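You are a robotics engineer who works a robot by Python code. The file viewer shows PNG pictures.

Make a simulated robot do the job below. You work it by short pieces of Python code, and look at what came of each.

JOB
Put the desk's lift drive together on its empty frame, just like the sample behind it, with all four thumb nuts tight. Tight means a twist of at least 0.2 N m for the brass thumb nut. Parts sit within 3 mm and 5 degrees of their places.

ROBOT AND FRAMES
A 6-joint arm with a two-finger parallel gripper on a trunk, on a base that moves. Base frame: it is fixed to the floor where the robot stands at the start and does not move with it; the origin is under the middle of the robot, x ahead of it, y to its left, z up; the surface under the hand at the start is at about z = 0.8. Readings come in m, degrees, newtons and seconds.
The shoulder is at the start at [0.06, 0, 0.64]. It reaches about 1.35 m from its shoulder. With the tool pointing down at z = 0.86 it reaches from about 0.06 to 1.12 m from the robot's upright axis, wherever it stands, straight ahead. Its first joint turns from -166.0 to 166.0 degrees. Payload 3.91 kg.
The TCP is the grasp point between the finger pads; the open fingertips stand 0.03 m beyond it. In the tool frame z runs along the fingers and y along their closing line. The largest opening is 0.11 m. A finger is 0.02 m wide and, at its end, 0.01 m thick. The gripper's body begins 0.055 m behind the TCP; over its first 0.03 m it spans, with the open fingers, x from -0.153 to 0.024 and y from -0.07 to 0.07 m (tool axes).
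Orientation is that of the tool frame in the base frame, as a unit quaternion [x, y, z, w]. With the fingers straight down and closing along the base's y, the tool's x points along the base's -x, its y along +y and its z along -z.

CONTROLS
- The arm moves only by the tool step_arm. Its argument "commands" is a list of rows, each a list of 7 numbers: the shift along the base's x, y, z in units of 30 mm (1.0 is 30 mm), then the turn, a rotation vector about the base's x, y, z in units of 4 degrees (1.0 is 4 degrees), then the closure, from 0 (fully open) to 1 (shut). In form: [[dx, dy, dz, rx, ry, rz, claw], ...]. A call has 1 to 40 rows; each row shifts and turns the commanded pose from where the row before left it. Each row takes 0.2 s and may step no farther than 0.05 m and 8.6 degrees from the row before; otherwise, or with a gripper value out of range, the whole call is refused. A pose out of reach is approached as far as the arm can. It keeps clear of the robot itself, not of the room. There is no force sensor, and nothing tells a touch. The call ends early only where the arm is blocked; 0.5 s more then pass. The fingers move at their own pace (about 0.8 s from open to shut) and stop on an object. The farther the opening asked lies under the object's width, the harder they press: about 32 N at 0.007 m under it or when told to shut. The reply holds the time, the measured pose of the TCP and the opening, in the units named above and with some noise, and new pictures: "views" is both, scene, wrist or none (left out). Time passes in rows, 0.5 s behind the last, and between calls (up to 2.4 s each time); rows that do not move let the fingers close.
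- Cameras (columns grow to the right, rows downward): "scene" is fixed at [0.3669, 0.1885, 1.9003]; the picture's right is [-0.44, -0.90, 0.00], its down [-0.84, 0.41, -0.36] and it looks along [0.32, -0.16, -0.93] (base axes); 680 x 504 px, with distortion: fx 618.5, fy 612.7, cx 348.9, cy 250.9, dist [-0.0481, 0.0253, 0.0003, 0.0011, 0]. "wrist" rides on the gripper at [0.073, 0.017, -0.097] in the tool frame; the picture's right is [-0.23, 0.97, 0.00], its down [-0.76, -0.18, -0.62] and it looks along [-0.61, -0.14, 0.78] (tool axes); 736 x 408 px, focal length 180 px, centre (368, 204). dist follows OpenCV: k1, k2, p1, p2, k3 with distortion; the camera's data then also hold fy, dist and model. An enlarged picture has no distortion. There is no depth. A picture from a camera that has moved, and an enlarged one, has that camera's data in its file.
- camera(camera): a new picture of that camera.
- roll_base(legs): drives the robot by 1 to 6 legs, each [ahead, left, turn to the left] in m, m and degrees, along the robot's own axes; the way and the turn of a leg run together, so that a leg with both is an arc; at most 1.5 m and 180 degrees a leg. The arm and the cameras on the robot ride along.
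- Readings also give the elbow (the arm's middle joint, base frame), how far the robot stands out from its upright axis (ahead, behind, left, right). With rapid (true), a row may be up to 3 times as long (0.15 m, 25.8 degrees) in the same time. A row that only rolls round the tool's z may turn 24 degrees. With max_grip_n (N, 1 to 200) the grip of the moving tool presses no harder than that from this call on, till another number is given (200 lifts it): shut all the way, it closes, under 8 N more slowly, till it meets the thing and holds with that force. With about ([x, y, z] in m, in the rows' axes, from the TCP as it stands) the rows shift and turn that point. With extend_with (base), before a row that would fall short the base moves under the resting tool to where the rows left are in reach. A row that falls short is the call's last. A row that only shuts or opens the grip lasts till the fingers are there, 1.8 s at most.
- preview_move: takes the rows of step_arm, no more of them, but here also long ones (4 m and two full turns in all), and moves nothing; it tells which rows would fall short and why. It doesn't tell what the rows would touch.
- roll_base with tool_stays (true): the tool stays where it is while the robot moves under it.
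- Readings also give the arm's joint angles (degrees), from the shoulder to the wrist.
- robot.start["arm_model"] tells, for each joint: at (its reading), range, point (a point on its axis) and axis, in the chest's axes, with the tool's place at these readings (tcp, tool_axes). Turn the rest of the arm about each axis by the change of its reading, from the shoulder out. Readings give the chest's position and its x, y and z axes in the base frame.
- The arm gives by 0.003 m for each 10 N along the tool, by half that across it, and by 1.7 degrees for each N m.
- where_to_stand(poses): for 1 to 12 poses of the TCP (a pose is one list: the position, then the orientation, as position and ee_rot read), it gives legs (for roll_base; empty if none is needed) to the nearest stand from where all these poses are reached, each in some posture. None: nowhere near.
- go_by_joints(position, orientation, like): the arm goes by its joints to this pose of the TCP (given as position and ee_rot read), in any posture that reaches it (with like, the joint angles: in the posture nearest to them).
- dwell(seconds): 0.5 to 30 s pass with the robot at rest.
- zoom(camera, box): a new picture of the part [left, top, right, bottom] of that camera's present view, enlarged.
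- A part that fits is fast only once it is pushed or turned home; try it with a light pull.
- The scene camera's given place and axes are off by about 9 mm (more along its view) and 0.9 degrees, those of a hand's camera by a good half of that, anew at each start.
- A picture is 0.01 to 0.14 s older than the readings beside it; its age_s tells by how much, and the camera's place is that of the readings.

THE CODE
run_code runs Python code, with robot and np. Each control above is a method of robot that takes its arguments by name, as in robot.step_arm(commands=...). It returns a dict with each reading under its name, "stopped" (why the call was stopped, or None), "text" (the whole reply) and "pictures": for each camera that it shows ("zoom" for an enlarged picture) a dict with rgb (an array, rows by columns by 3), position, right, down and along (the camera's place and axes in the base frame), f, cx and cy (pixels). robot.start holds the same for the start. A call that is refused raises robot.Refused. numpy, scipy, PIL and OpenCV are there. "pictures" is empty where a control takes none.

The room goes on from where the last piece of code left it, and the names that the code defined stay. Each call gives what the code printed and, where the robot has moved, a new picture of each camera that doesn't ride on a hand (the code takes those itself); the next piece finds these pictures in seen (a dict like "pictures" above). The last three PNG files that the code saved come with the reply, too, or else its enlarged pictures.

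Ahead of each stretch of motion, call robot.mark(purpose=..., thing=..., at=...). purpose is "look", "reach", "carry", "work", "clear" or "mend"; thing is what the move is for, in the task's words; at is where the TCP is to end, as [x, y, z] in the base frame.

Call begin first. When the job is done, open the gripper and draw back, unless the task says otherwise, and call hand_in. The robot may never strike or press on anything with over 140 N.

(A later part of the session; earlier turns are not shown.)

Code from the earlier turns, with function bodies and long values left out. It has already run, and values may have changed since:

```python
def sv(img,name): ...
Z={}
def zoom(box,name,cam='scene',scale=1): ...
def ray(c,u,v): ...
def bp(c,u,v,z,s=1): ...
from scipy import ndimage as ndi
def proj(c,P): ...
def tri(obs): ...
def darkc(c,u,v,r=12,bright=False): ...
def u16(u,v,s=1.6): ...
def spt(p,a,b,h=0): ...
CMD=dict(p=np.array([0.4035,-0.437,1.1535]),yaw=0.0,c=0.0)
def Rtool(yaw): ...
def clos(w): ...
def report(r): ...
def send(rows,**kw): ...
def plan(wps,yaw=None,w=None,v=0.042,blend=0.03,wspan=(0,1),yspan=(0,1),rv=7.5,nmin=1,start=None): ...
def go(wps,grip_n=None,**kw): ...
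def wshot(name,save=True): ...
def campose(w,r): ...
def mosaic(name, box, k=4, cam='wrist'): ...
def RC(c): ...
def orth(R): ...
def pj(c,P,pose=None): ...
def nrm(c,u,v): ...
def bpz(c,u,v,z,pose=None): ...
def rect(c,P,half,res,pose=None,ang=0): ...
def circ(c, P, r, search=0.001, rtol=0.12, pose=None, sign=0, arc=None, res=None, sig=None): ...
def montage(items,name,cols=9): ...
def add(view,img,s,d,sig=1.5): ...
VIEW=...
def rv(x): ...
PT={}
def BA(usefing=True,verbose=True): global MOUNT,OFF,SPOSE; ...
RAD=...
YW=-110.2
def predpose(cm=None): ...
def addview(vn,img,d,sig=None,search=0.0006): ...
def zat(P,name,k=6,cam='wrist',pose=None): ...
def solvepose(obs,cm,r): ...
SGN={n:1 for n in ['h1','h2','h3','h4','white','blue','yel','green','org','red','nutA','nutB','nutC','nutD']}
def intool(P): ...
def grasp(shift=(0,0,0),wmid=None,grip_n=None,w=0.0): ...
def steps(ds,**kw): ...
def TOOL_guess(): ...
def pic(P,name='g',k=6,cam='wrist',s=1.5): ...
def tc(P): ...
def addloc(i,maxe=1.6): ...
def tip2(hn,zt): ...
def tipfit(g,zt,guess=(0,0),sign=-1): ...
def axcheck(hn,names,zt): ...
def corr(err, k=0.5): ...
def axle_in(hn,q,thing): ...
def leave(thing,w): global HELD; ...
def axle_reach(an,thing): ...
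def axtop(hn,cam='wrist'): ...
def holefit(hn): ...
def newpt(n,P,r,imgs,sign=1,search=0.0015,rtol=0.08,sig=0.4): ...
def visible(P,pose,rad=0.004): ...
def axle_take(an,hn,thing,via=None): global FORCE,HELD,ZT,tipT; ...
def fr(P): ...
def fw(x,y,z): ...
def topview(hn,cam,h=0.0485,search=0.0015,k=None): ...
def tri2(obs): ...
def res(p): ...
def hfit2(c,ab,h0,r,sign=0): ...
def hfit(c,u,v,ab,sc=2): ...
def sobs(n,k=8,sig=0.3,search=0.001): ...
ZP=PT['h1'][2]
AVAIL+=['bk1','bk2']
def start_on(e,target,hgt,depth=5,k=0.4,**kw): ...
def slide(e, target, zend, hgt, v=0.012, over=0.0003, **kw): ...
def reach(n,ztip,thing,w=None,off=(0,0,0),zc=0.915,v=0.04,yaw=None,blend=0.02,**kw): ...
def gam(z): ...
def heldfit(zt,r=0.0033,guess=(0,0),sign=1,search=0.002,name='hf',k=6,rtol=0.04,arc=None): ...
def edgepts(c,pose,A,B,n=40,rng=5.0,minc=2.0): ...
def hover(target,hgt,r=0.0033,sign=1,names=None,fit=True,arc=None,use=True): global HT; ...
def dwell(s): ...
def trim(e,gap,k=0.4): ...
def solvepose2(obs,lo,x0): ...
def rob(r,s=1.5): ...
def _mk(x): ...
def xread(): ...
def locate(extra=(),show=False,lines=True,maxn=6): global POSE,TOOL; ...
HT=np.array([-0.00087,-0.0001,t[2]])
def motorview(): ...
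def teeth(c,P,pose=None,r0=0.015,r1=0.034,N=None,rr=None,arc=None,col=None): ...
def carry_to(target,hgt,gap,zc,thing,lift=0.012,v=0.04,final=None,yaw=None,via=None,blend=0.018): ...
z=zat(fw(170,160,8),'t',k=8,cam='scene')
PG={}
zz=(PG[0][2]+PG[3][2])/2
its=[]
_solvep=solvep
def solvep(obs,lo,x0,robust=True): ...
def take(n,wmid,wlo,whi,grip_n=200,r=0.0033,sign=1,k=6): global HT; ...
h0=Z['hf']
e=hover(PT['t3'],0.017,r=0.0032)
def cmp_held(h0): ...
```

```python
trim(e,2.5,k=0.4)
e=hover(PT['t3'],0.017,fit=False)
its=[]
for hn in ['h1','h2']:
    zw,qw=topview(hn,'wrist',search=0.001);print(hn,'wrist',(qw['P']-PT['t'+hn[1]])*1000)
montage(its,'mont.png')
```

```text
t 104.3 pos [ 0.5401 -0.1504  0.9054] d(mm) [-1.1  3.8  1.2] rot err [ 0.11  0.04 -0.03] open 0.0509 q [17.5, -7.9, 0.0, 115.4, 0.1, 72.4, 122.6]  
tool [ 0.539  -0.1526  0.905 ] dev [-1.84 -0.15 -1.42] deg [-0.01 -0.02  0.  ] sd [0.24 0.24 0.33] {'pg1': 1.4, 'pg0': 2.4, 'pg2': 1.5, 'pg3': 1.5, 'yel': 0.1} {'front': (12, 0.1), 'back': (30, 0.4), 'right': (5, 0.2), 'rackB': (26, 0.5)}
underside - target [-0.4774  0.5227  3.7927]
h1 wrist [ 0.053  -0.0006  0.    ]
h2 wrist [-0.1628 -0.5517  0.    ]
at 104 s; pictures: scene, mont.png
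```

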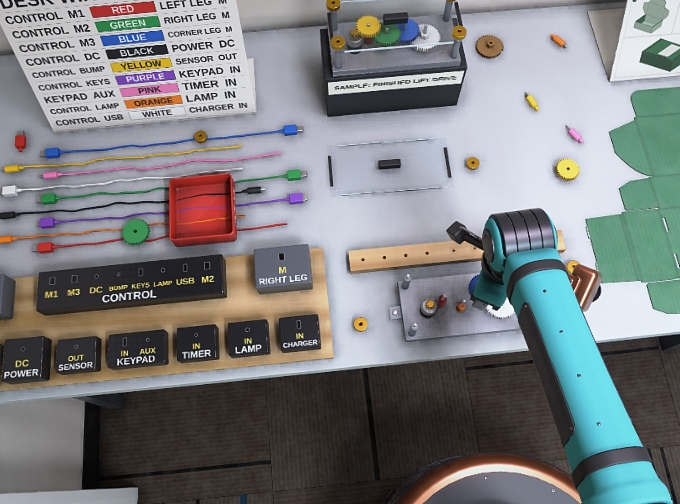

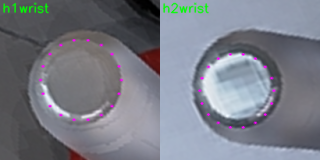

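```python
e[:2]+=[0.1,0.2];DEV0=np.array([-0.9,0.2])
e=start_on(e,PT['t3'],0.017,depth=5.5,k=0.4,r=0.0032,use=False)
cmp_held(h0)
```

```text
t 105.6 pos [ 0.5395 -0.1516  0.8954] d(mm) [-1.7  3.5  0.5] rot err [ 0.11  0.04 -0.03] open 0.0509 q [17.6, -7.6, 0.0, 116.2, 0.1, 71.4, 122.6]  
tool [ 0.5395 -0.1532  0.8967] dev [-1.36  0.13 -0.49] deg [ 0.01 -0.07  0.04] sd [0.22 0.22 0.3 ] {'pg1': 1.1, 'pg0': 1.2, 'pg2': 1.1, 'pg3': 1.4, 'yel': 0.1} {'front': (15, 0.3), 'back': (30, 0.4), 'right': (5, 0.3), 'rackB': (26, 0.7)}
held top in tool [ 0.2239 -0.2242 20.8085] before [ 0.2207 -0.2231 20.8085] r 0.003233243280351093
underside - target [ 0.0376 -0.0424 -4.5735]
389.6 284.0 390.4 282.0
at 106 s; pictures: scene, hf.png, cmp.png
```

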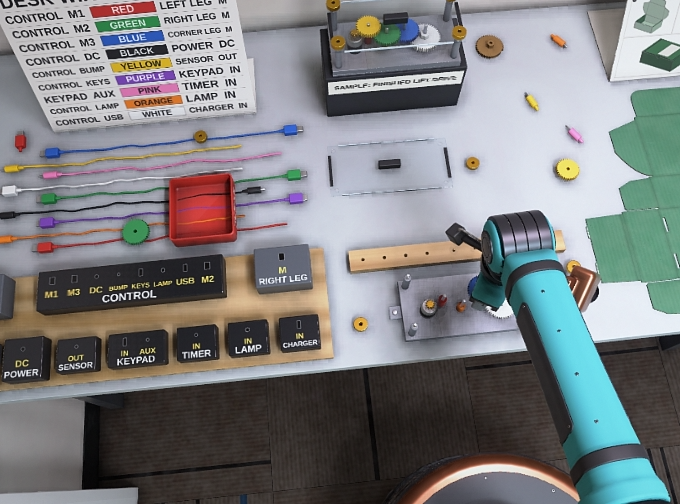

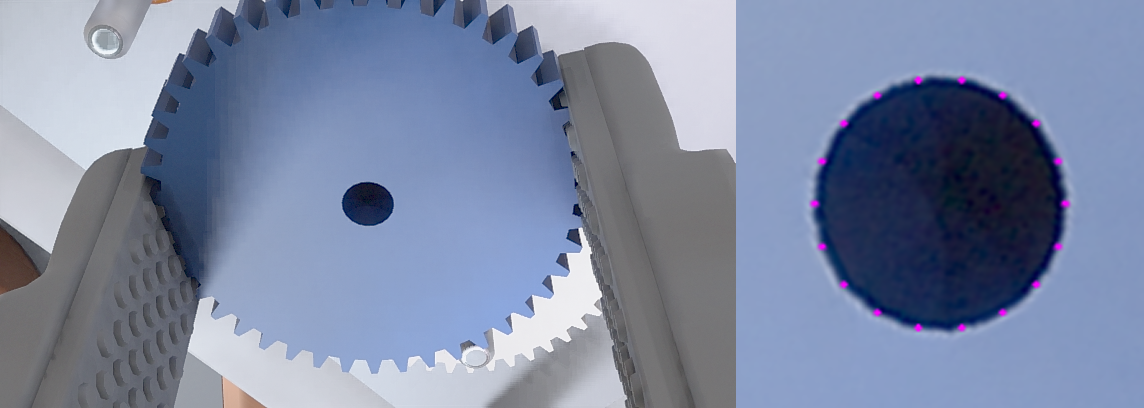

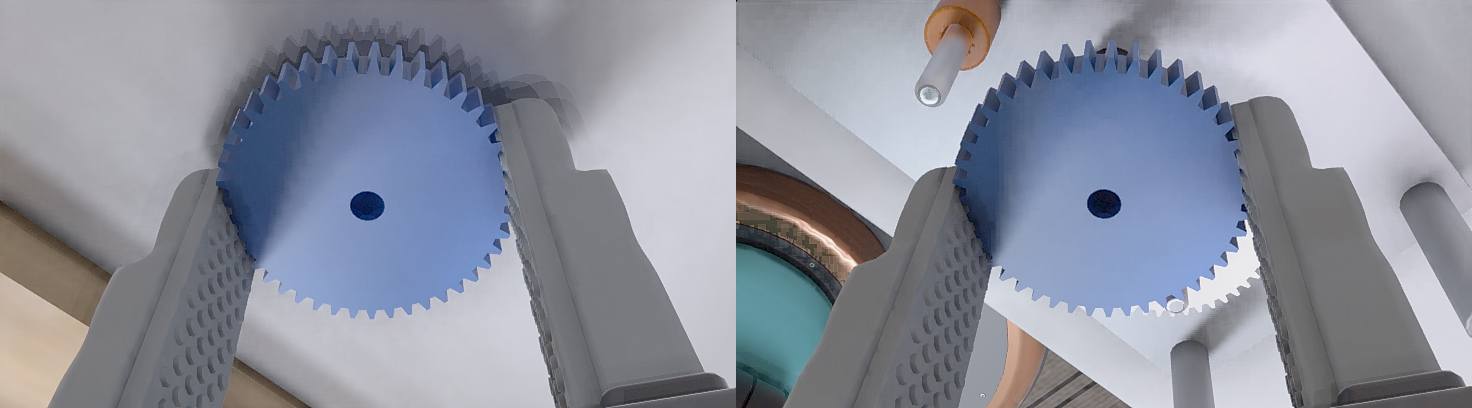

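```python
e=slide(e,PT['t3'],ZP+0.010,0.017,over=0.001,v=0.009,fit=False)
pic(PT['h3']+[0,0,0.02],'p1',k=3,s=1.3)
Z['wc']['pose']=VIEW['w0']['pose'];Z['left']['pose']=SPOSE
for n,a,b in [('binFR',(862,672),(415,118)),('binFL',(520,700),(655,142)),('binBL',(522,378),(385,330)),('binBR',(843,347),(170,315))]:
    P,e_=tri2([(Z['left'],u16(*a)),(Z['wc'],u16(*b))]);print(n,fr(P),e_)
z=zoom([20,0,290,200],'sign',scale=1.6);z['pose']=SPOSE
```

```text
t 107.1 pos [ 0.5401 -0.1519  0.863 ] d(mm) [-1.3  3.2  3.6] rot err [ 0.15 -0.07 -0.03] open 0.0509 q [17.7, -6.7, 0.0, 119.0, 0.2, 67.6, 122.4]  
tool [ 0.5389 -0.1528  0.8626] dev [-2.07  0.54  0.88] deg [-0.04 -0.03  0.  ] sd [0.16 0.24 0.23] {'pg1': 1.3, 'pg0': 1.7, 'pg2': 1.6, 'pg3': 2.1} {'front': (13, 0.1), 'back': (30, 0.4), 'rackB': (24, 0.8)}
underside - target [-0.7321  0.3627  0.3722]
binFR [-291.8648  226.1689   25.4671] [np.float64(0.69), np.float64(0.69)]
binFL [-410.9854  228.9687   22.306 ] [np.float64(0.39), np.float64(0.39)]
binBL [-410.2557  353.0765   21.8181] [np.float64(1.01), np.float64(1.01)]
binBR [-294.2366  352.5539   24.1779] [np.float64(0.83), np.float64(0.83)]
at 107 s; pictures: scene, p1.png, sign.png
```

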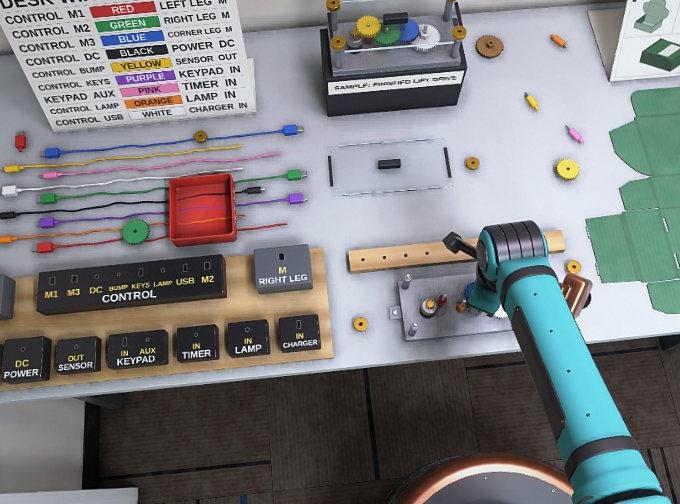

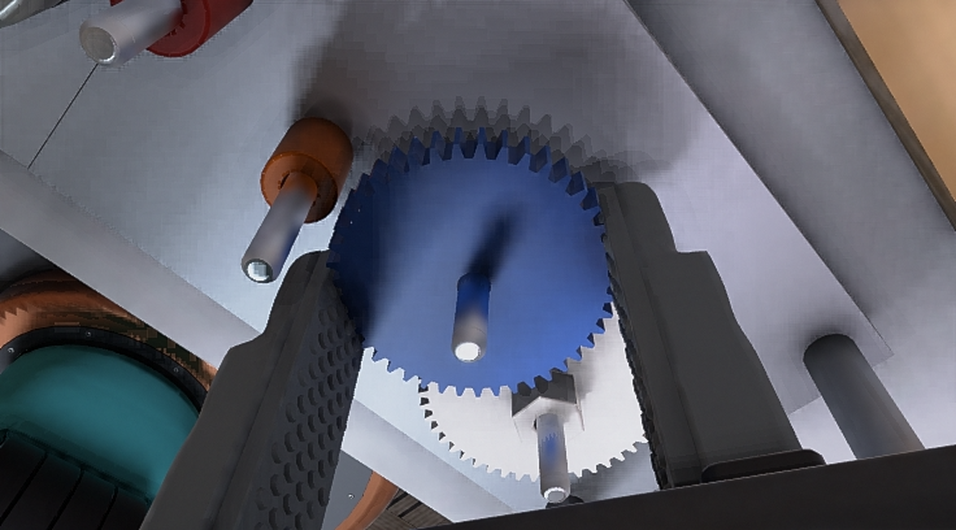

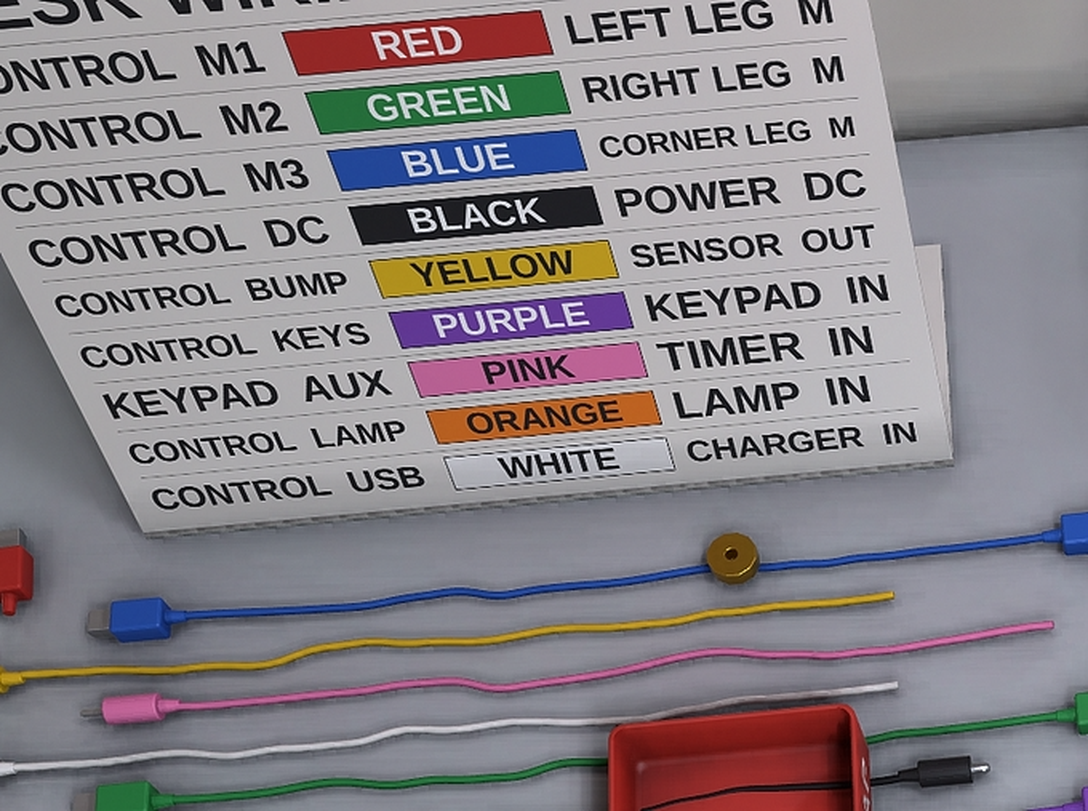

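```python
leave('blue gear',0.066)
a=PT['green'];p=CMD['p'].copy();e_=tc([a[0],a[1],a[2]-0.0085+0.03])
rows=plan([[p[0],p[1],0.93],[e_[0],e_[1],0.93],e_],yaw=YW+17,yspan=(0.15,0.8))
print(robot.preview_move(commands=[[float(x) for x in q] for q in rows])['text'])
AVAIL.remove('green')
robot.mark(purpose='reach',thing='green gear',at=[float(a[0]),float(a[1]),0.837])
go([[p[0],p[1],0.93],[e_[0],e_[1],0.93],e_+[0,0,0.028]],yaw=YW+17,yspan=(0.15,0.8),blend=0.025,v=0.046)
locate(['green'],lines=False,show=True);print(intool(PT['green'])*1000)
wshot('v')
```

```text
t 107.6 pos [ 0.54   -0.1534  0.8612] d(mm) [-1.4  1.7  1.8] rot err [ 0.22  0.08 -0.03] open 0.0657 q [17.7, -6.6, 0.0, 119.0, 0.2, 67.5, 122.4]  
every row is in reach
t 112.5 pos [0.9421 0.3621 0.8648] d(mm) [-1.   1.9  1.3] rot err [-0.24  0.09 -0.29] open 0.0657 q [-22.4, 37.7, 0.0, 57.7, -0.1, 84.4, 115.8]  
tool [0.9421 0.363  0.8634] dev [-0.57  1.   -2.41] deg [ 0.03 -0.   -0.  ] sd [0.24 0.54 1.07] {'green': 0.0} {}
[-0.7218  0.0118 47.8926]
at 112 s; pictures: scene, mont.png, v.png
```

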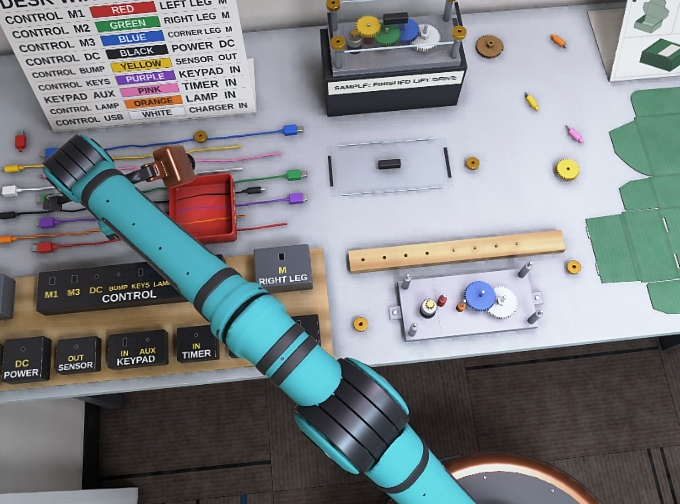

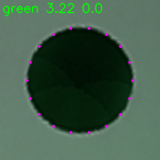

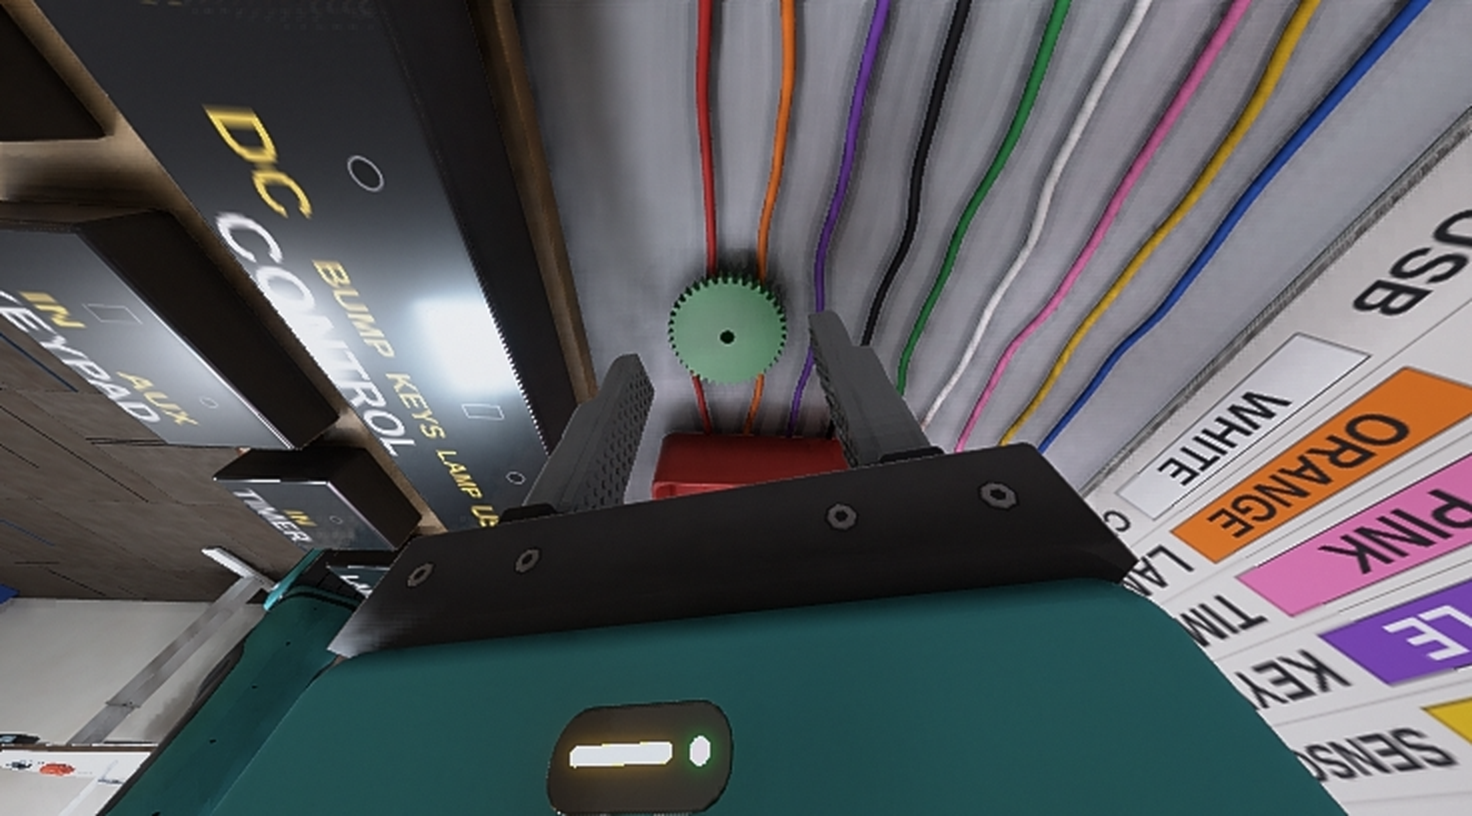

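```python
def req(c,P,pose,r0,r1,half=60):
    res=0.00006;im,n=rect(c,P,r1+0.001,res,pose);t=(pose or c['pose'])[0];dv=P-t;a=np.arctan2(dv[1],dv[0])
    th=a+np.radians(np.linspace(-half,half,700));rs=np.arange(r0,r1,0.00005)
    pol=np.stack([ndi.map_coordinates(im[...,k].astype(float),[n-rs[:,None]/res*np.sin(th),n+rs[:,None]/res*np.cos(th)],order=1) for k in range(3)],-1)
    fg=pol[:8].mean(0);bg=pol[-8:].mean(0);d=fg-bg
    al=np.clip(((pol-bg)*d).sum(-1)/(d*d).sum(-1),0,1)>0.5
    ok=np.linalg.norm(d,axis=1)>25
    edge=r0+al.sum(0)*0.00005
    return edge[ok].mean(),ok.mean(),np.clip(pol,0,255).astype(np.uint8)
def gearz(n,rt,zt,guess=(0,0),k=4):
    z=zat(TOOL[0]+TOOL[1]@np.array([*guess,zt]),'gz',k=k,pose=POSE)
    r_s,o_s,p1=req(Z['sg_'+n],PT[n],None,rt-0.004,rt+0.0015)
    for i in range(3):
        P=TOOL[0]+TOOL[1]@np.array([*guess,zt]);q=circ(z,P,.0032,sign=1,pose=POSE,search=0.002 if i==0 else 0.0005)
        r_w,o_w,p2=req(z,q['P'],POSE,rt-0.004,rt+0.0015);T=intool(q['P']);guess=T[:2]
        zt=MOUNT[0][2]+(zt-MOUNT[0][2])*r_s/r_w
    print('gear in tool',T*1000,'r',r_s*1000,r_w*1000,o_s,o_w);sv(np.vstack([p1,p2]),'pol.png');return T
T=gearz('green',0.0262,0.0479)
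m=mosaic('sg',[540,140,736,330],k=3);m['pose']=POSE;sv(m['rgb'],'sg.png')
```

```text
gear in tool [-1.3762 -0.176  49.2141] r 24.990142857142853 24.984357142857142 1.0 1.0
at 112 s; pictures: pol.png, sg.png
```

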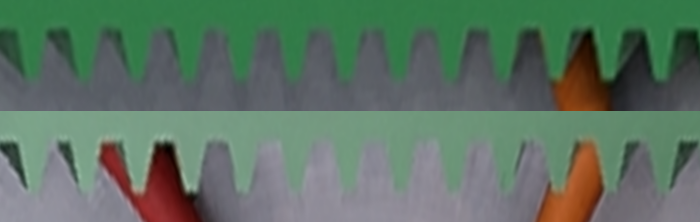

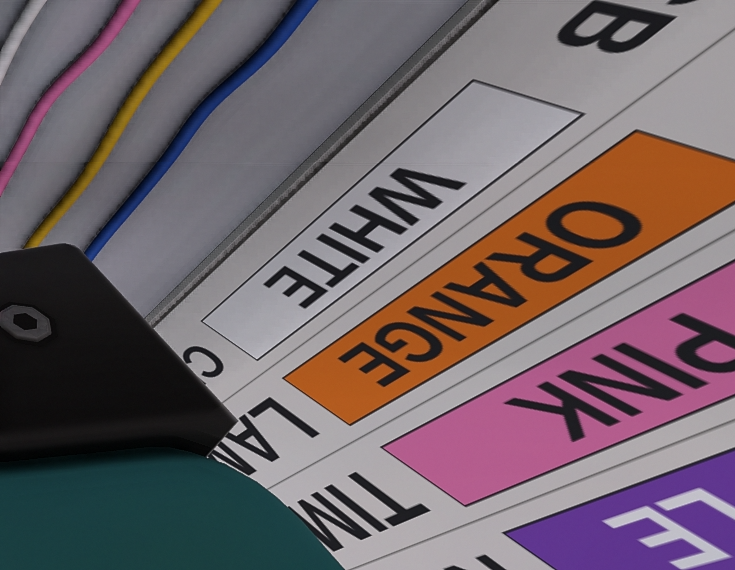

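```python
for a_,b_ in [((456,489),(474,81)),((675,468),(203,320)),((669,437),(257,360)),((661,421),(285,378)),((654,391),(350,425)),((647,376),(383,447)),((639,342),(465,506)),((633,327),(505,532))]:
    P,e_=tri2([(Z['sign'],u16(*a_)),(Z['sg'],b_)]);print(fr(P).round(1),e_)
print('nutA',fr(PT['nutA']),'sign foot',fr(bpz(Z['sign'],*u16(952,463),ZP-0.016)),fr(bpz(Z['sign'],*u16(143,535),ZP-0.016)))
d=TOOL[1]@np.array([T[0],T[1],0]);d[2]=-(T[2]-0.0205)-0.0008
go([CMD['p']+d],v=0.012)
locate(['green'],lines=False)
T=gearz('green',0.0262,0.0205)
pic(PT['green'],k=4,s=1.3)
```

```text
[-497.7  515.5   -3.1] [np.float64(0.08), np.float64(0.08)]
[-384.6  516.9   -4.1] [np.float64(0.24), np.float64(0.24)]
[-383.3  523.8   14.5] [np.float64(0.25), np.float64(0.25)]
[-384.6  526.8   23.5] [np.float64(0.49), np.float64(0.49)]
[-383.9  532.8   41.8] [np.float64(0.21), np.float64(0.21)]
[-384.9  535.5   50.4] [np.float64(0.24), np.float64(0.24)]
[-384.1  542.5   69.1] [np.float64(0.02), np.float64(0.02)]
[-384.8  545.5   76.9] [np.float64(0.28), np.float64(0.28)]
nutA [-356.2811  461.6638   -2.7857] sign foot [-242.2168  513.2081  -15.9825] [-664.0306  513.1708  -15.9825]
t 113.6 pos [0.9426 0.3612 0.8354] d(mm) [-0.3  2.3  1.4] rot err [-0.24  0.09 -0.29] open 0.0657 q [-22.4, 37.8, 0.0, 60.5, -0.1, 81.5, 115.8]  
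tool [0.9423 0.3613 0.8343] dev [-0.16  0.72 -1.96] deg [0.01 0.   0.  ] sd [0.24 0.61 1.01] {'green': 0.0} {}
gear in tool [ 0.4091 -0.4032 19.6748] r 24.990142857142853 24.996000000000002 1.0 1.0
at 114 s; pictures: scene, pol.png, g.png
```

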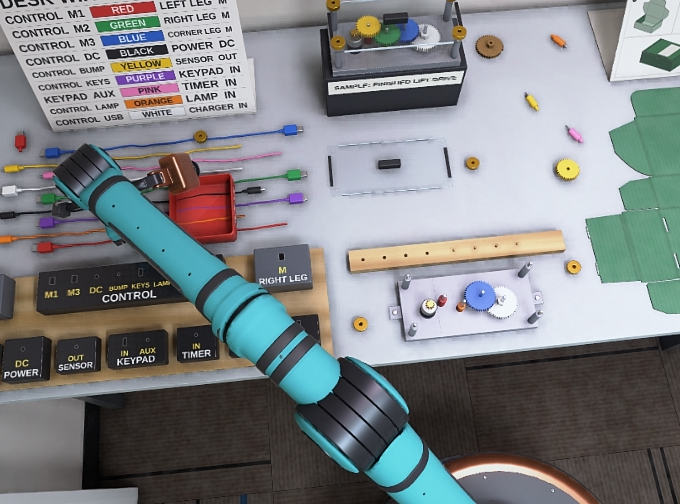

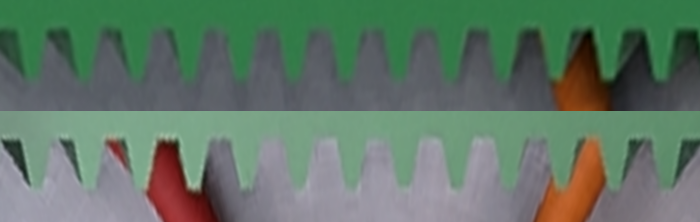

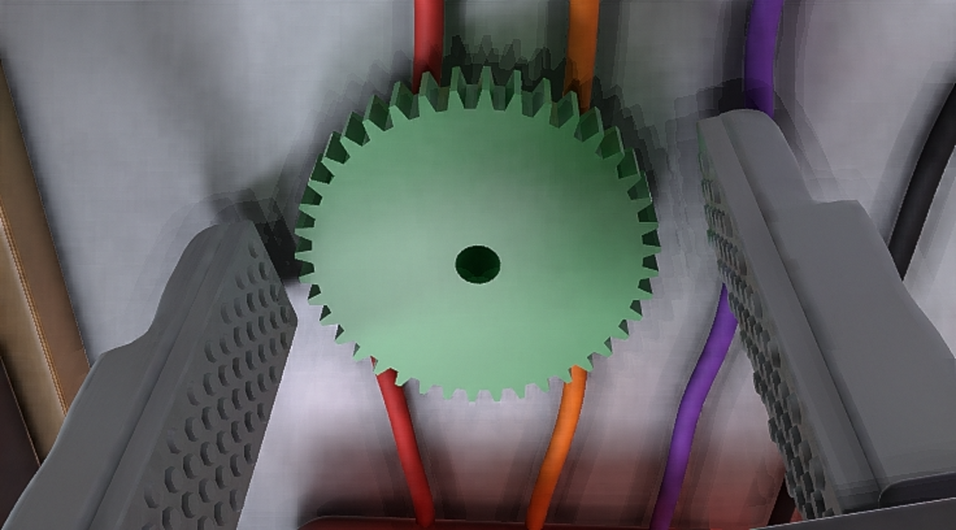

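```python
r=grasp();assert 0.044<r['opening']<0.052
locate(['green'],lines=False)
HT=gearz('green',0.0262,0.0197);h0=gam(zat(TOOL[0]+TOOL[1]@HT,'t',pose=POSE,k=4));HELD=(0.027,HT[2],HT[2]+0.017)
BIAS=np.array([-0.001,0.0,-0.0012])
carry_to(PT['t2'],0.017,0.006,ZP+0.085,'green gear',final=[*PT['h2'][:2],ZP+0.036+HT[2]],v=0.046,blend=0.022)
e=hover(PT['t2'],0.017,r=0.0032)
cmp_held(h0)
```

```text
t 114.8 pos [0.9428 0.361  0.8357] d(mm) [-0.1  2.1  1.7] rot err [-0.24  0.09 -0.29] open 0.0465 q [-22.4, 37.8, 0.0, 60.4, -0.1, 81.7, 115.7]  
tool [0.9421 0.3618 0.8343] dev [-0.34  1.16 -1.97] deg [0.01 0.   0.  ] sd [0.24 0.61 1.01] {'green': 0.0} {}
gear in tool [-0.0367 -0.2064 19.688 ] r 24.990142857142853 24.985458452722064 1.0 0.9971428571428571
t 119.9 pos [ 0.5411 -0.1141  0.9059] d(mm) [-0.1  3.4  0.9] rot err [-0.16  0.17 -0.29] open 0.0465 q [13.3, -8.7, 0.0, 116.2, -0.2, 72.5, 80.1]  
tool [ 0.5397 -0.1156  0.9053] dev [-1.08  0.19 -2.04] deg [-0.04  0.03 -0.01] sd [0.28 0.3  0.29] {'pg0': 1.5, 'pg1': 1.7, 'r4': 0.2, 'r3': 0.1} {'front': (12, 0.2), 'back': (8, 0.6), 'right': (7, 0.2), 'rackB': (28, 0.4)}
held top in tool [-0.0428 -0.2038 19.688 ] before [-0.0367 -0.2064 19.688 ] r 0.003263386030322828
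underside - target [-0.0934  0.1517  5.1564]
390.0 277.6 390.0 277.6
at 120 s; pictures: scene, pol.png, hf.png, cmp.png
```

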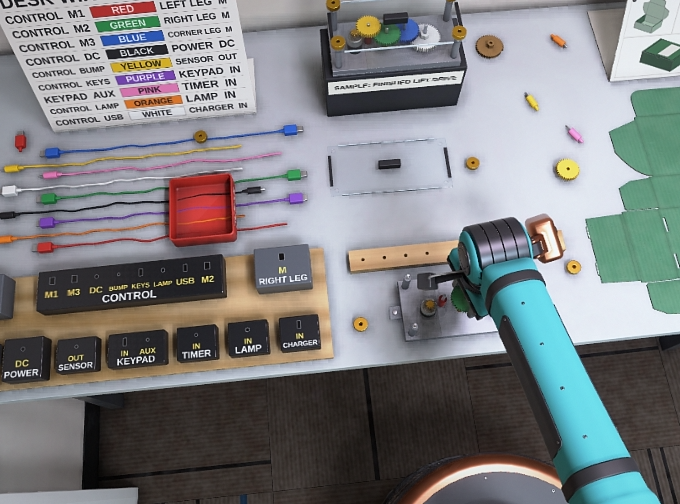

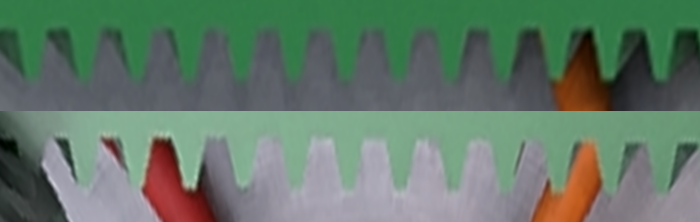

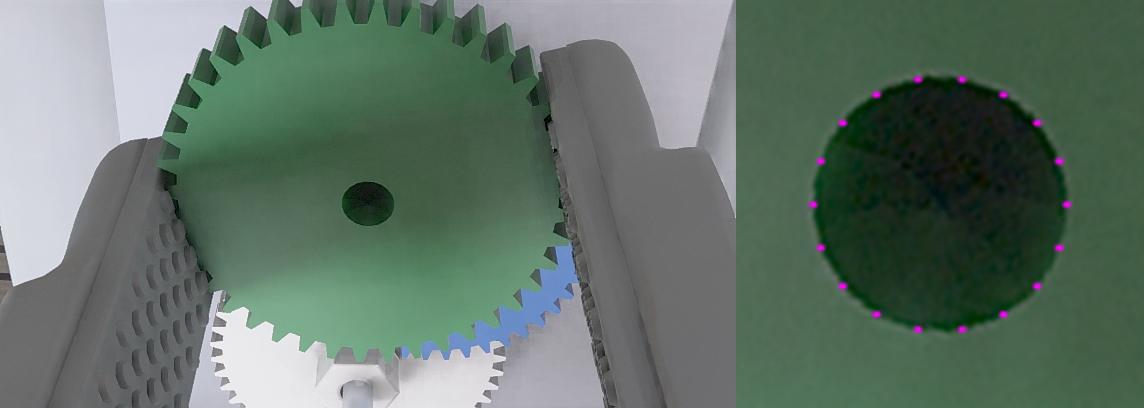

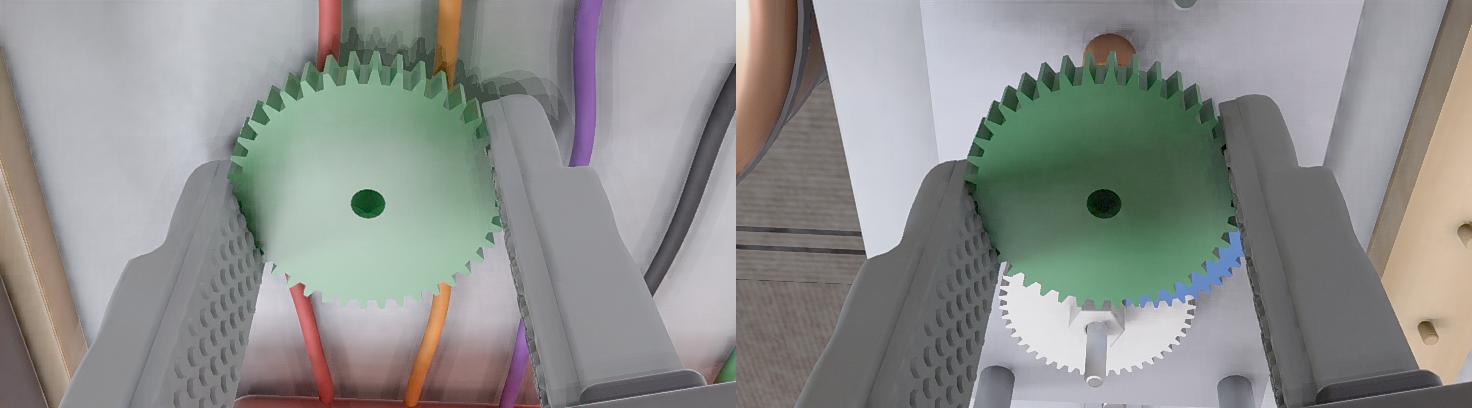

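```python
its=[]
for hn in ['h1','h4']:
    zw,qw=topview(hn,'wrist',search=0.001);print(hn,'wrist',(qw['P']-PT['t'+hn[1]])*1000)
montage(its,'mont.png')
e=start_on(e,PT['t2'],0.017,depth=6,k=0.4,r=0.0032,use=False)
```

```text
h1 wrist [-0.1937 -0.4682  0.    ]
h4 wrist [ 0.1358 -0.5469  0.    ]
t 121.5 pos [ 0.5397 -0.1132  0.8958] d(mm) [-1.5  4.4  1.9] rot err [-0.16  0.17 -0.29] open 0.0465 q [13.4, -8.5, 0.0, 117.1, -0.1, 71.3, 80.0]  
tool [ 0.5399 -0.1161  0.8944] dev [-0.87 -0.16 -1.74] deg [-0.07  0.01 -0.03] sd [0.27 0.28 0.33] {'pg0': 1.6, 'pg1': 1.7, 'r4': 0.3, 'r3': 0.2} {'front': (11, 0.2), 'back': (8, 0.7), 'rackB': (25, 0.3)}
held top in tool [-0.0425 -0.2022 19.688 ] before [-0.0428 -0.2038 19.688 ] r 0.0032637575001440615
underside - target [ 0.1484 -0.3667 -5.6954]
at 121 s; pictures: scene, mont.png, hf.png
```

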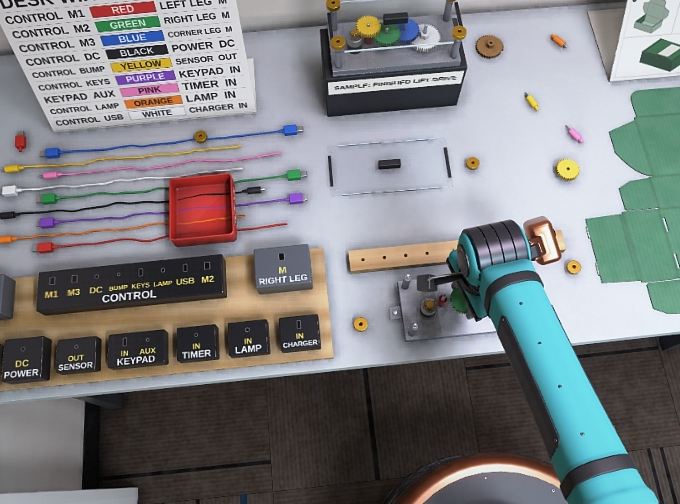

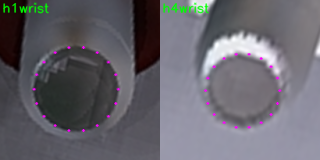

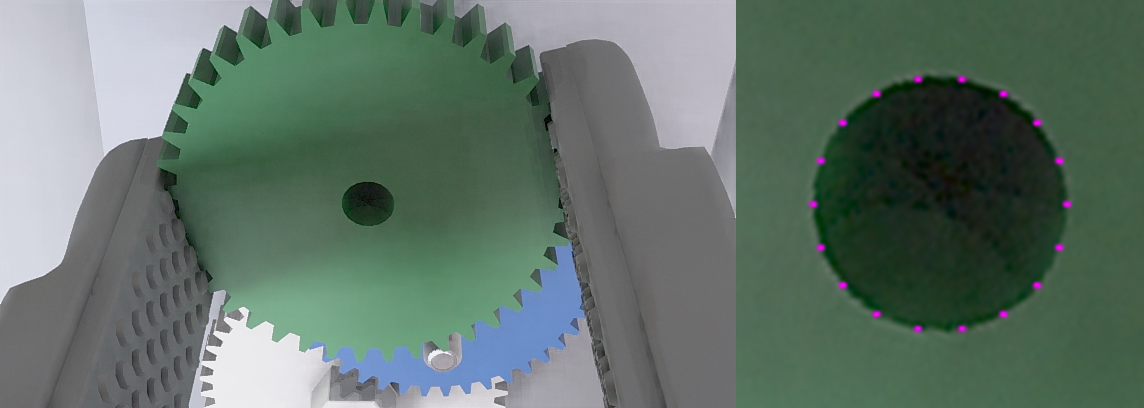

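```python
e=slide(e,PT['t2'],ZP+0.019,0.017,over=0.0018,v=0.009,fit=False)
pic(PT['h2']+[0,0,0.03],'p1',k=3,s=1.3)
```

```text
t 122.8 pos [ 0.5401 -0.1145  0.8711] d(mm) [-1.2  2.9  3.3] rot err [-0.16  0.17 -0.29] open 0.0465 q [13.3, -7.8, 0.0, 119.2, -0.2, 68.6, 80.1]  
tool [ 0.5397 -0.1154  0.8702] dev [-1.14  0.23  0.16] deg [-0.04  0.01 -0.01] sd [0.2  0.23 0.3 ] {'pg0': 2.1, 'pg1': 1.9, 'r4': 0.2, 'r3': 0.1} {'front': (9, 0.2), 'back': (8, 0.8), 'rackB': (21, 0.6)}
underside - target [-0.2415  0.328   0.0992]
at 123 s; pictures: scene, p1.png
```

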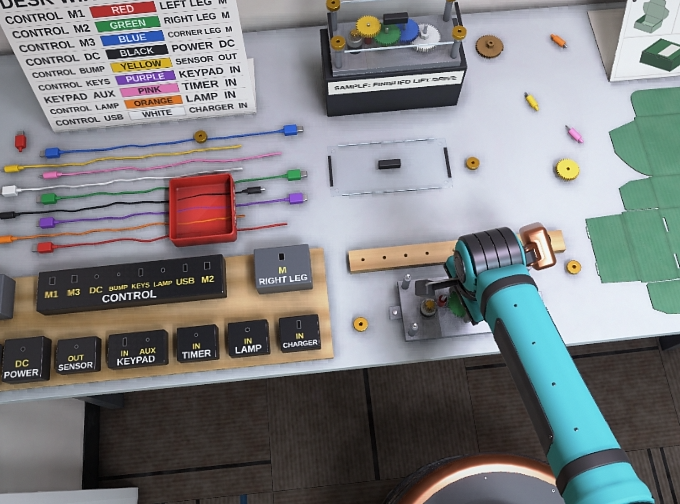

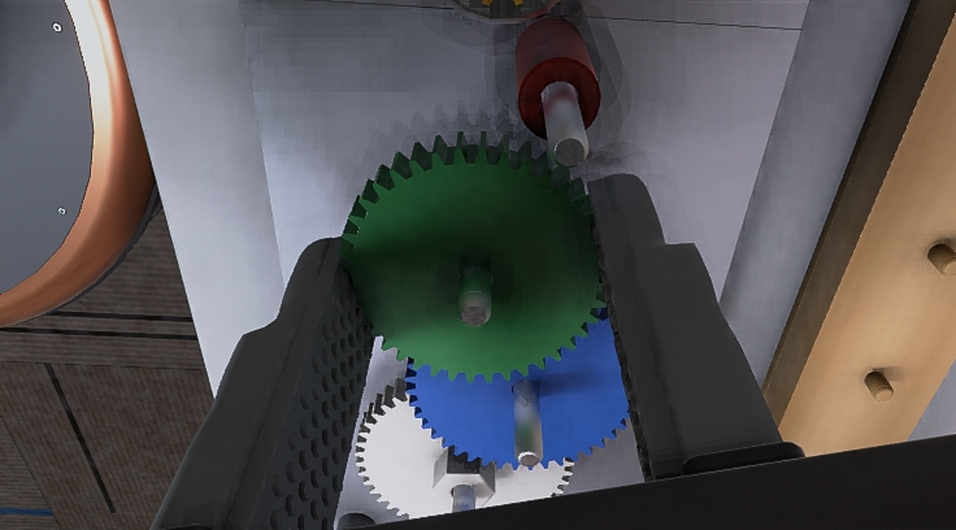

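```python
print('pink ends',fr(bpz(Z['right'],*u16(720,490),ZP-0.011)),fr(bpz(Z['right'],*u16(790,558),ZP-0.011)))
leave('green gear',0.060)
AVAIL.remove('yel')
reach('yel',PT['yel'][2]-0.0078,'yellow gear',zc=0.928,yaw=YW-10,yspan=(0.2,0.8),v=0.045)
locate(['yel']);print(intool(PT['yel'])*1000)
T=gearz('yel',0.0231,intool(PT['yel'])[2])
pic(fw(110,55,30),'s',k=5,cam='scene',s=1.3)
```

```text
pink ends [389.8265 411.6219 -10.9825] [414.308  371.7665 -10.9825]
t 123.4 pos [ 0.5403 -0.114   0.8699] d(mm) [-1.   3.4  2.1] rot err [-0.24  0.09 -0.29] open 0.0596 q [13.3, -7.8, 0.0, 119.3, -0.2, 68.5, 80.1]  
t 127.0 pos [ 0.6961 -0.4483  0.8376] d(mm) [0.7 3.4 1. ] rot err [ 0.11 -0.2   0.04] open 0.0596 q [35.3, 19.4, 0.0, 89.8, 0.2, 70.5, 84.7]  
tool [ 0.6957 -0.4503  0.8373] dev [ 0.61 -0.36 -1.56] deg [0.   0.03 0.02] sd [1.07 0.38 0.72] {'nutC': 0.0} {}
top in tool [-0.4983 -1.5626 21.8375] tips above plate -7.095460737934656
tool [ 0.6953 -0.4501  0.8369] dev [ 0.21 -0.14 -1.96] deg [0.02 0.06 0.06] sd [0.18 0.21 0.42] {'yel': 0.0, 'nutC': 0.1} {}
[-0.4797 -1.0914 21.4437]
gear in tool [-0.7197 -1.1557 21.8094] r 21.821785714285713 21.822142857142858 1.0 1.0
at 127 s; pictures: scene, g.png, pol.png, s.png
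```

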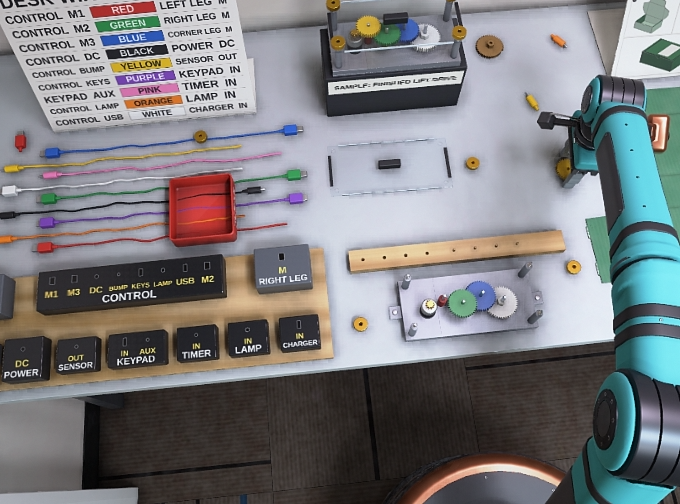

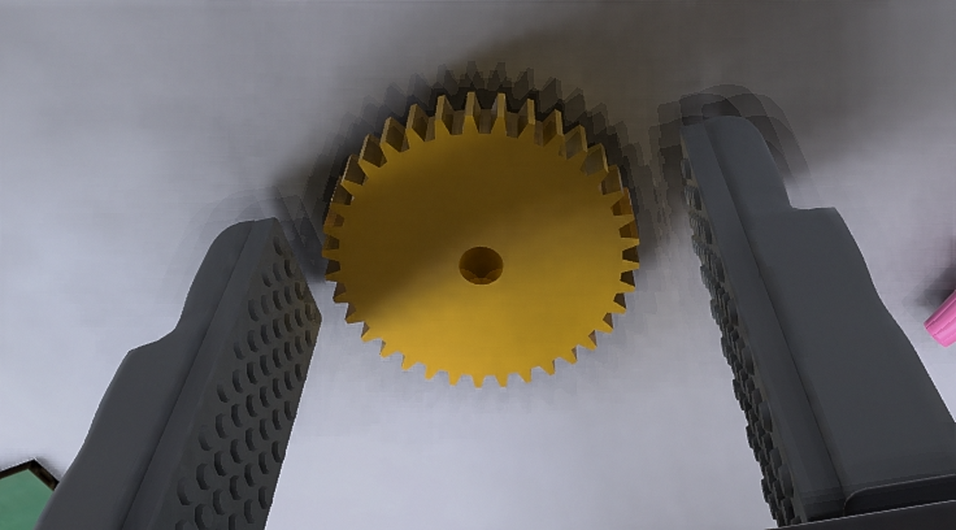

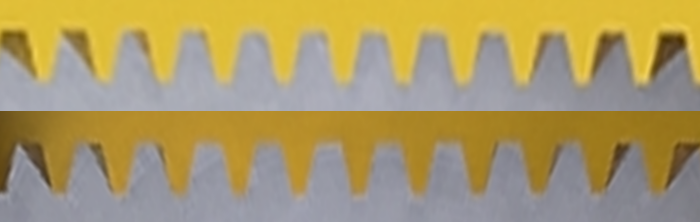

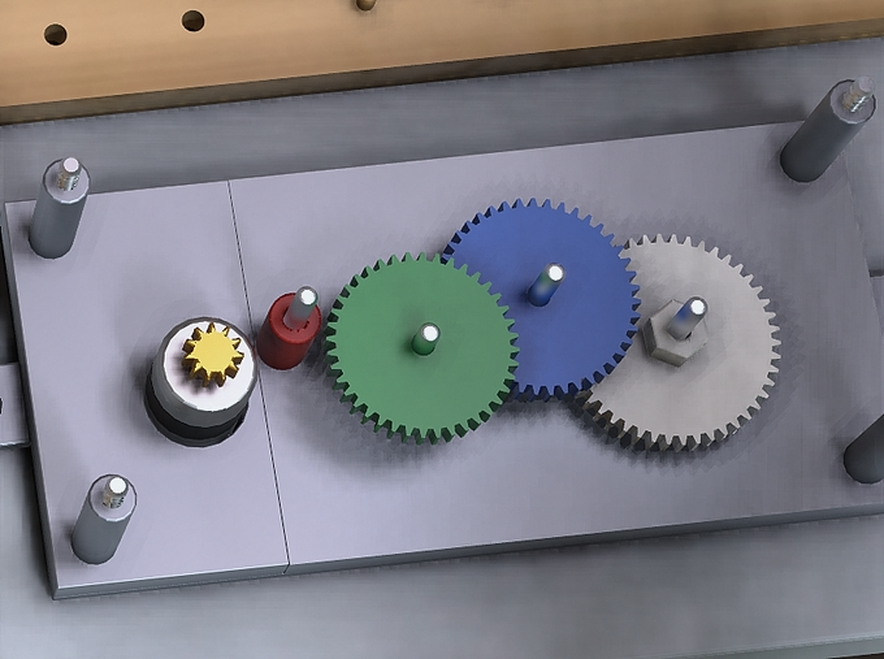

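```python
its=[];zs,qs=topview('h1','scene',h=0.049);print('t1 scene',(qs['P']-PT['h1'])*1000)
im,k=rect(zs,PT['t1'],0.005,0.00003);sv(im,'t1.png')
d=TOOL[1][:,1]*T[1]*0.65;d[2]=0
r=grasp(np.zeros(3));assert 0.038<r['opening']<0.046
locate(['yel'],lines=False)
HT=gearz('yel',0.0231,0.0216);h0=gam(zat(TOOL[0]+TOOL[1]@HT,'t',pose=POSE,k=4));HELD=(0.024,HT[2],HT[2]+0.017)
carry_to(PT['t1'],0.017,0.006,ZP+0.078,'yellow gear',final=[*PT['h1'][:2],ZP+0.045+HT[2]],v=0.045,blend=0.02)
e=hover(PT['t1'],0.017,r=0.0032)
cmp_held(h0)
its=[]
for hn in ['h2','h3']:
    zw,qw=topview(hn,'wrist',search=0.001);print(hn,'wrist',(qw['P']-PT['t'+hn[1]])*1000)
montage(its,'mont.png')
```

```text
t1 scene [-0.5308  0.2043 49.    ]
t 128.0 pos [ 0.6965 -0.4486  0.8374] d(mm) [1.1 3.1 0.8] rot err [0.26 0.01 0.1 ] open 0.0418 q [35.3, 19.6, 0.0, 89.6, 0.3, 70.8, 84.7]  
tool [ 0.694  -0.4499  0.8367] dev [-1.01  0.01 -2.17] deg [0.01 0.06 0.07] sd [0.18 0.21 0.42] {'yel': 0.1, 'nutC': 0.1} {}
gear in tool [-0.3282 -0.0843 21.7758] r 21.821785714285713 21.819785714285715 1.0 1.0
t 131.4 pos [ 0.5638 -0.0866  0.9092] d(mm) [-0.9  4.6  2.1] rot err [0.26 0.01 0.1 ] open 0.0418 q [10.0, -7.1, 0.0, 114.4, 0.2, 72.7, 110.1]  
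tool [ 0.5627 -0.0886  0.9087] dev [-1.61  0.85 -0.7 ] deg [-0.02  0.05  0.08] sd [0.19 0.14 0.32] {'r4': 0.1, 'pg0': 1.5, 'r3': 0.1, 'pg1': 1.1, 'pg2': 1.1, 'nutB': 0.1} {'front': (11, 0.1), 'back': (8, 0.3), 'rackB': (28, 0.6)}
held top in tool [-0.2975 -0.124  21.7758] before [-0.3282 -0.0843 21.7758] r 0.003255984831403857
underside - target [-0.6632  0.8856  6.5038]
388.8 282.4 388.8 282.4
h2 wrist [-0.8367 -0.8285  0.    ]
h3 wrist [-0.1541 -0.6001  0.    ]
at 131 s; pictures: scene, hf.png, cmp.png, mont.png
```

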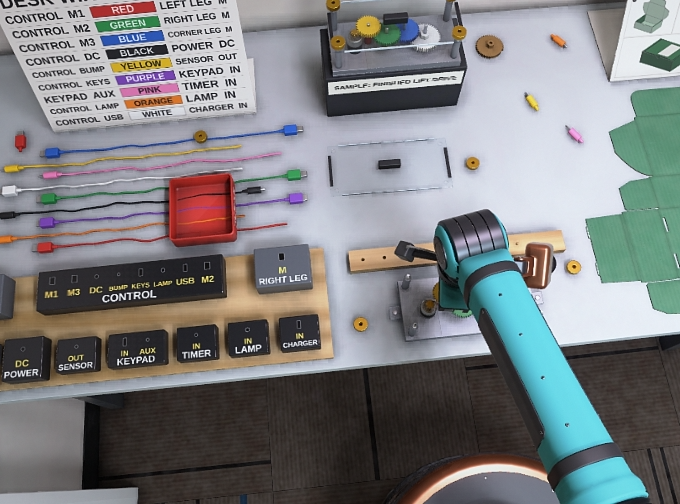

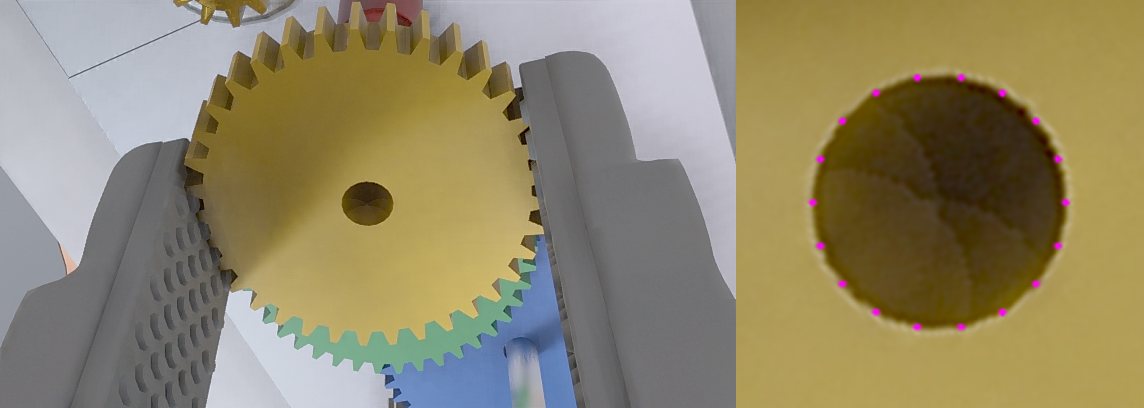

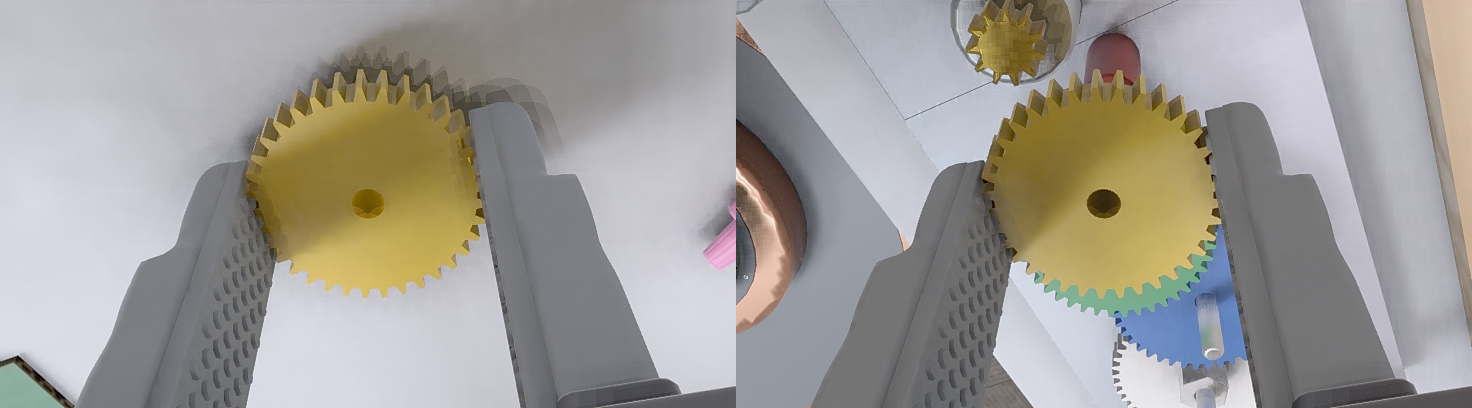

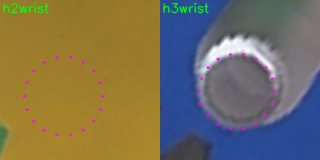

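```python
e[:2]+=[0.05,0.3]
e=start_on(e,PT['t1'],0.017,depth=6,k=0.5,r=0.0032,use=False)
```

```text
t 132.8 pos [ 0.563  -0.0877  0.8952] d(mm) [-2.   4.4  0.6] rot err [ 0.16 -0.04  0.1 ] open 0.0418 q [10.0, -6.8, 0.0, 115.5, 0.1, 71.3, 110.0]  
tool [ 0.5637 -0.0892  0.8956] dev [-0.94  1.17 -1.34] deg [-0.01 -0.03  0.1 ] sd [0.16 0.12 0.29] {'r4': 0.0, 'pg0': 1.6, 'r3': 0.1, 'pg1': 1.2, 'pg2': 1.3, 'nutB': 0.1} {'front': (9, 0.1), 'back': (7, 0.4), 'rackB': (27, 0.7)}
held top in tool [-0.3041 -0.1273 21.7758] before [-0.2975 -0.124  21.7758] r 0.0032593057641690827
underside - target [ 0.3233  0.3486 -6.6445]
at 133 s; pictures: scene, hf.png
```

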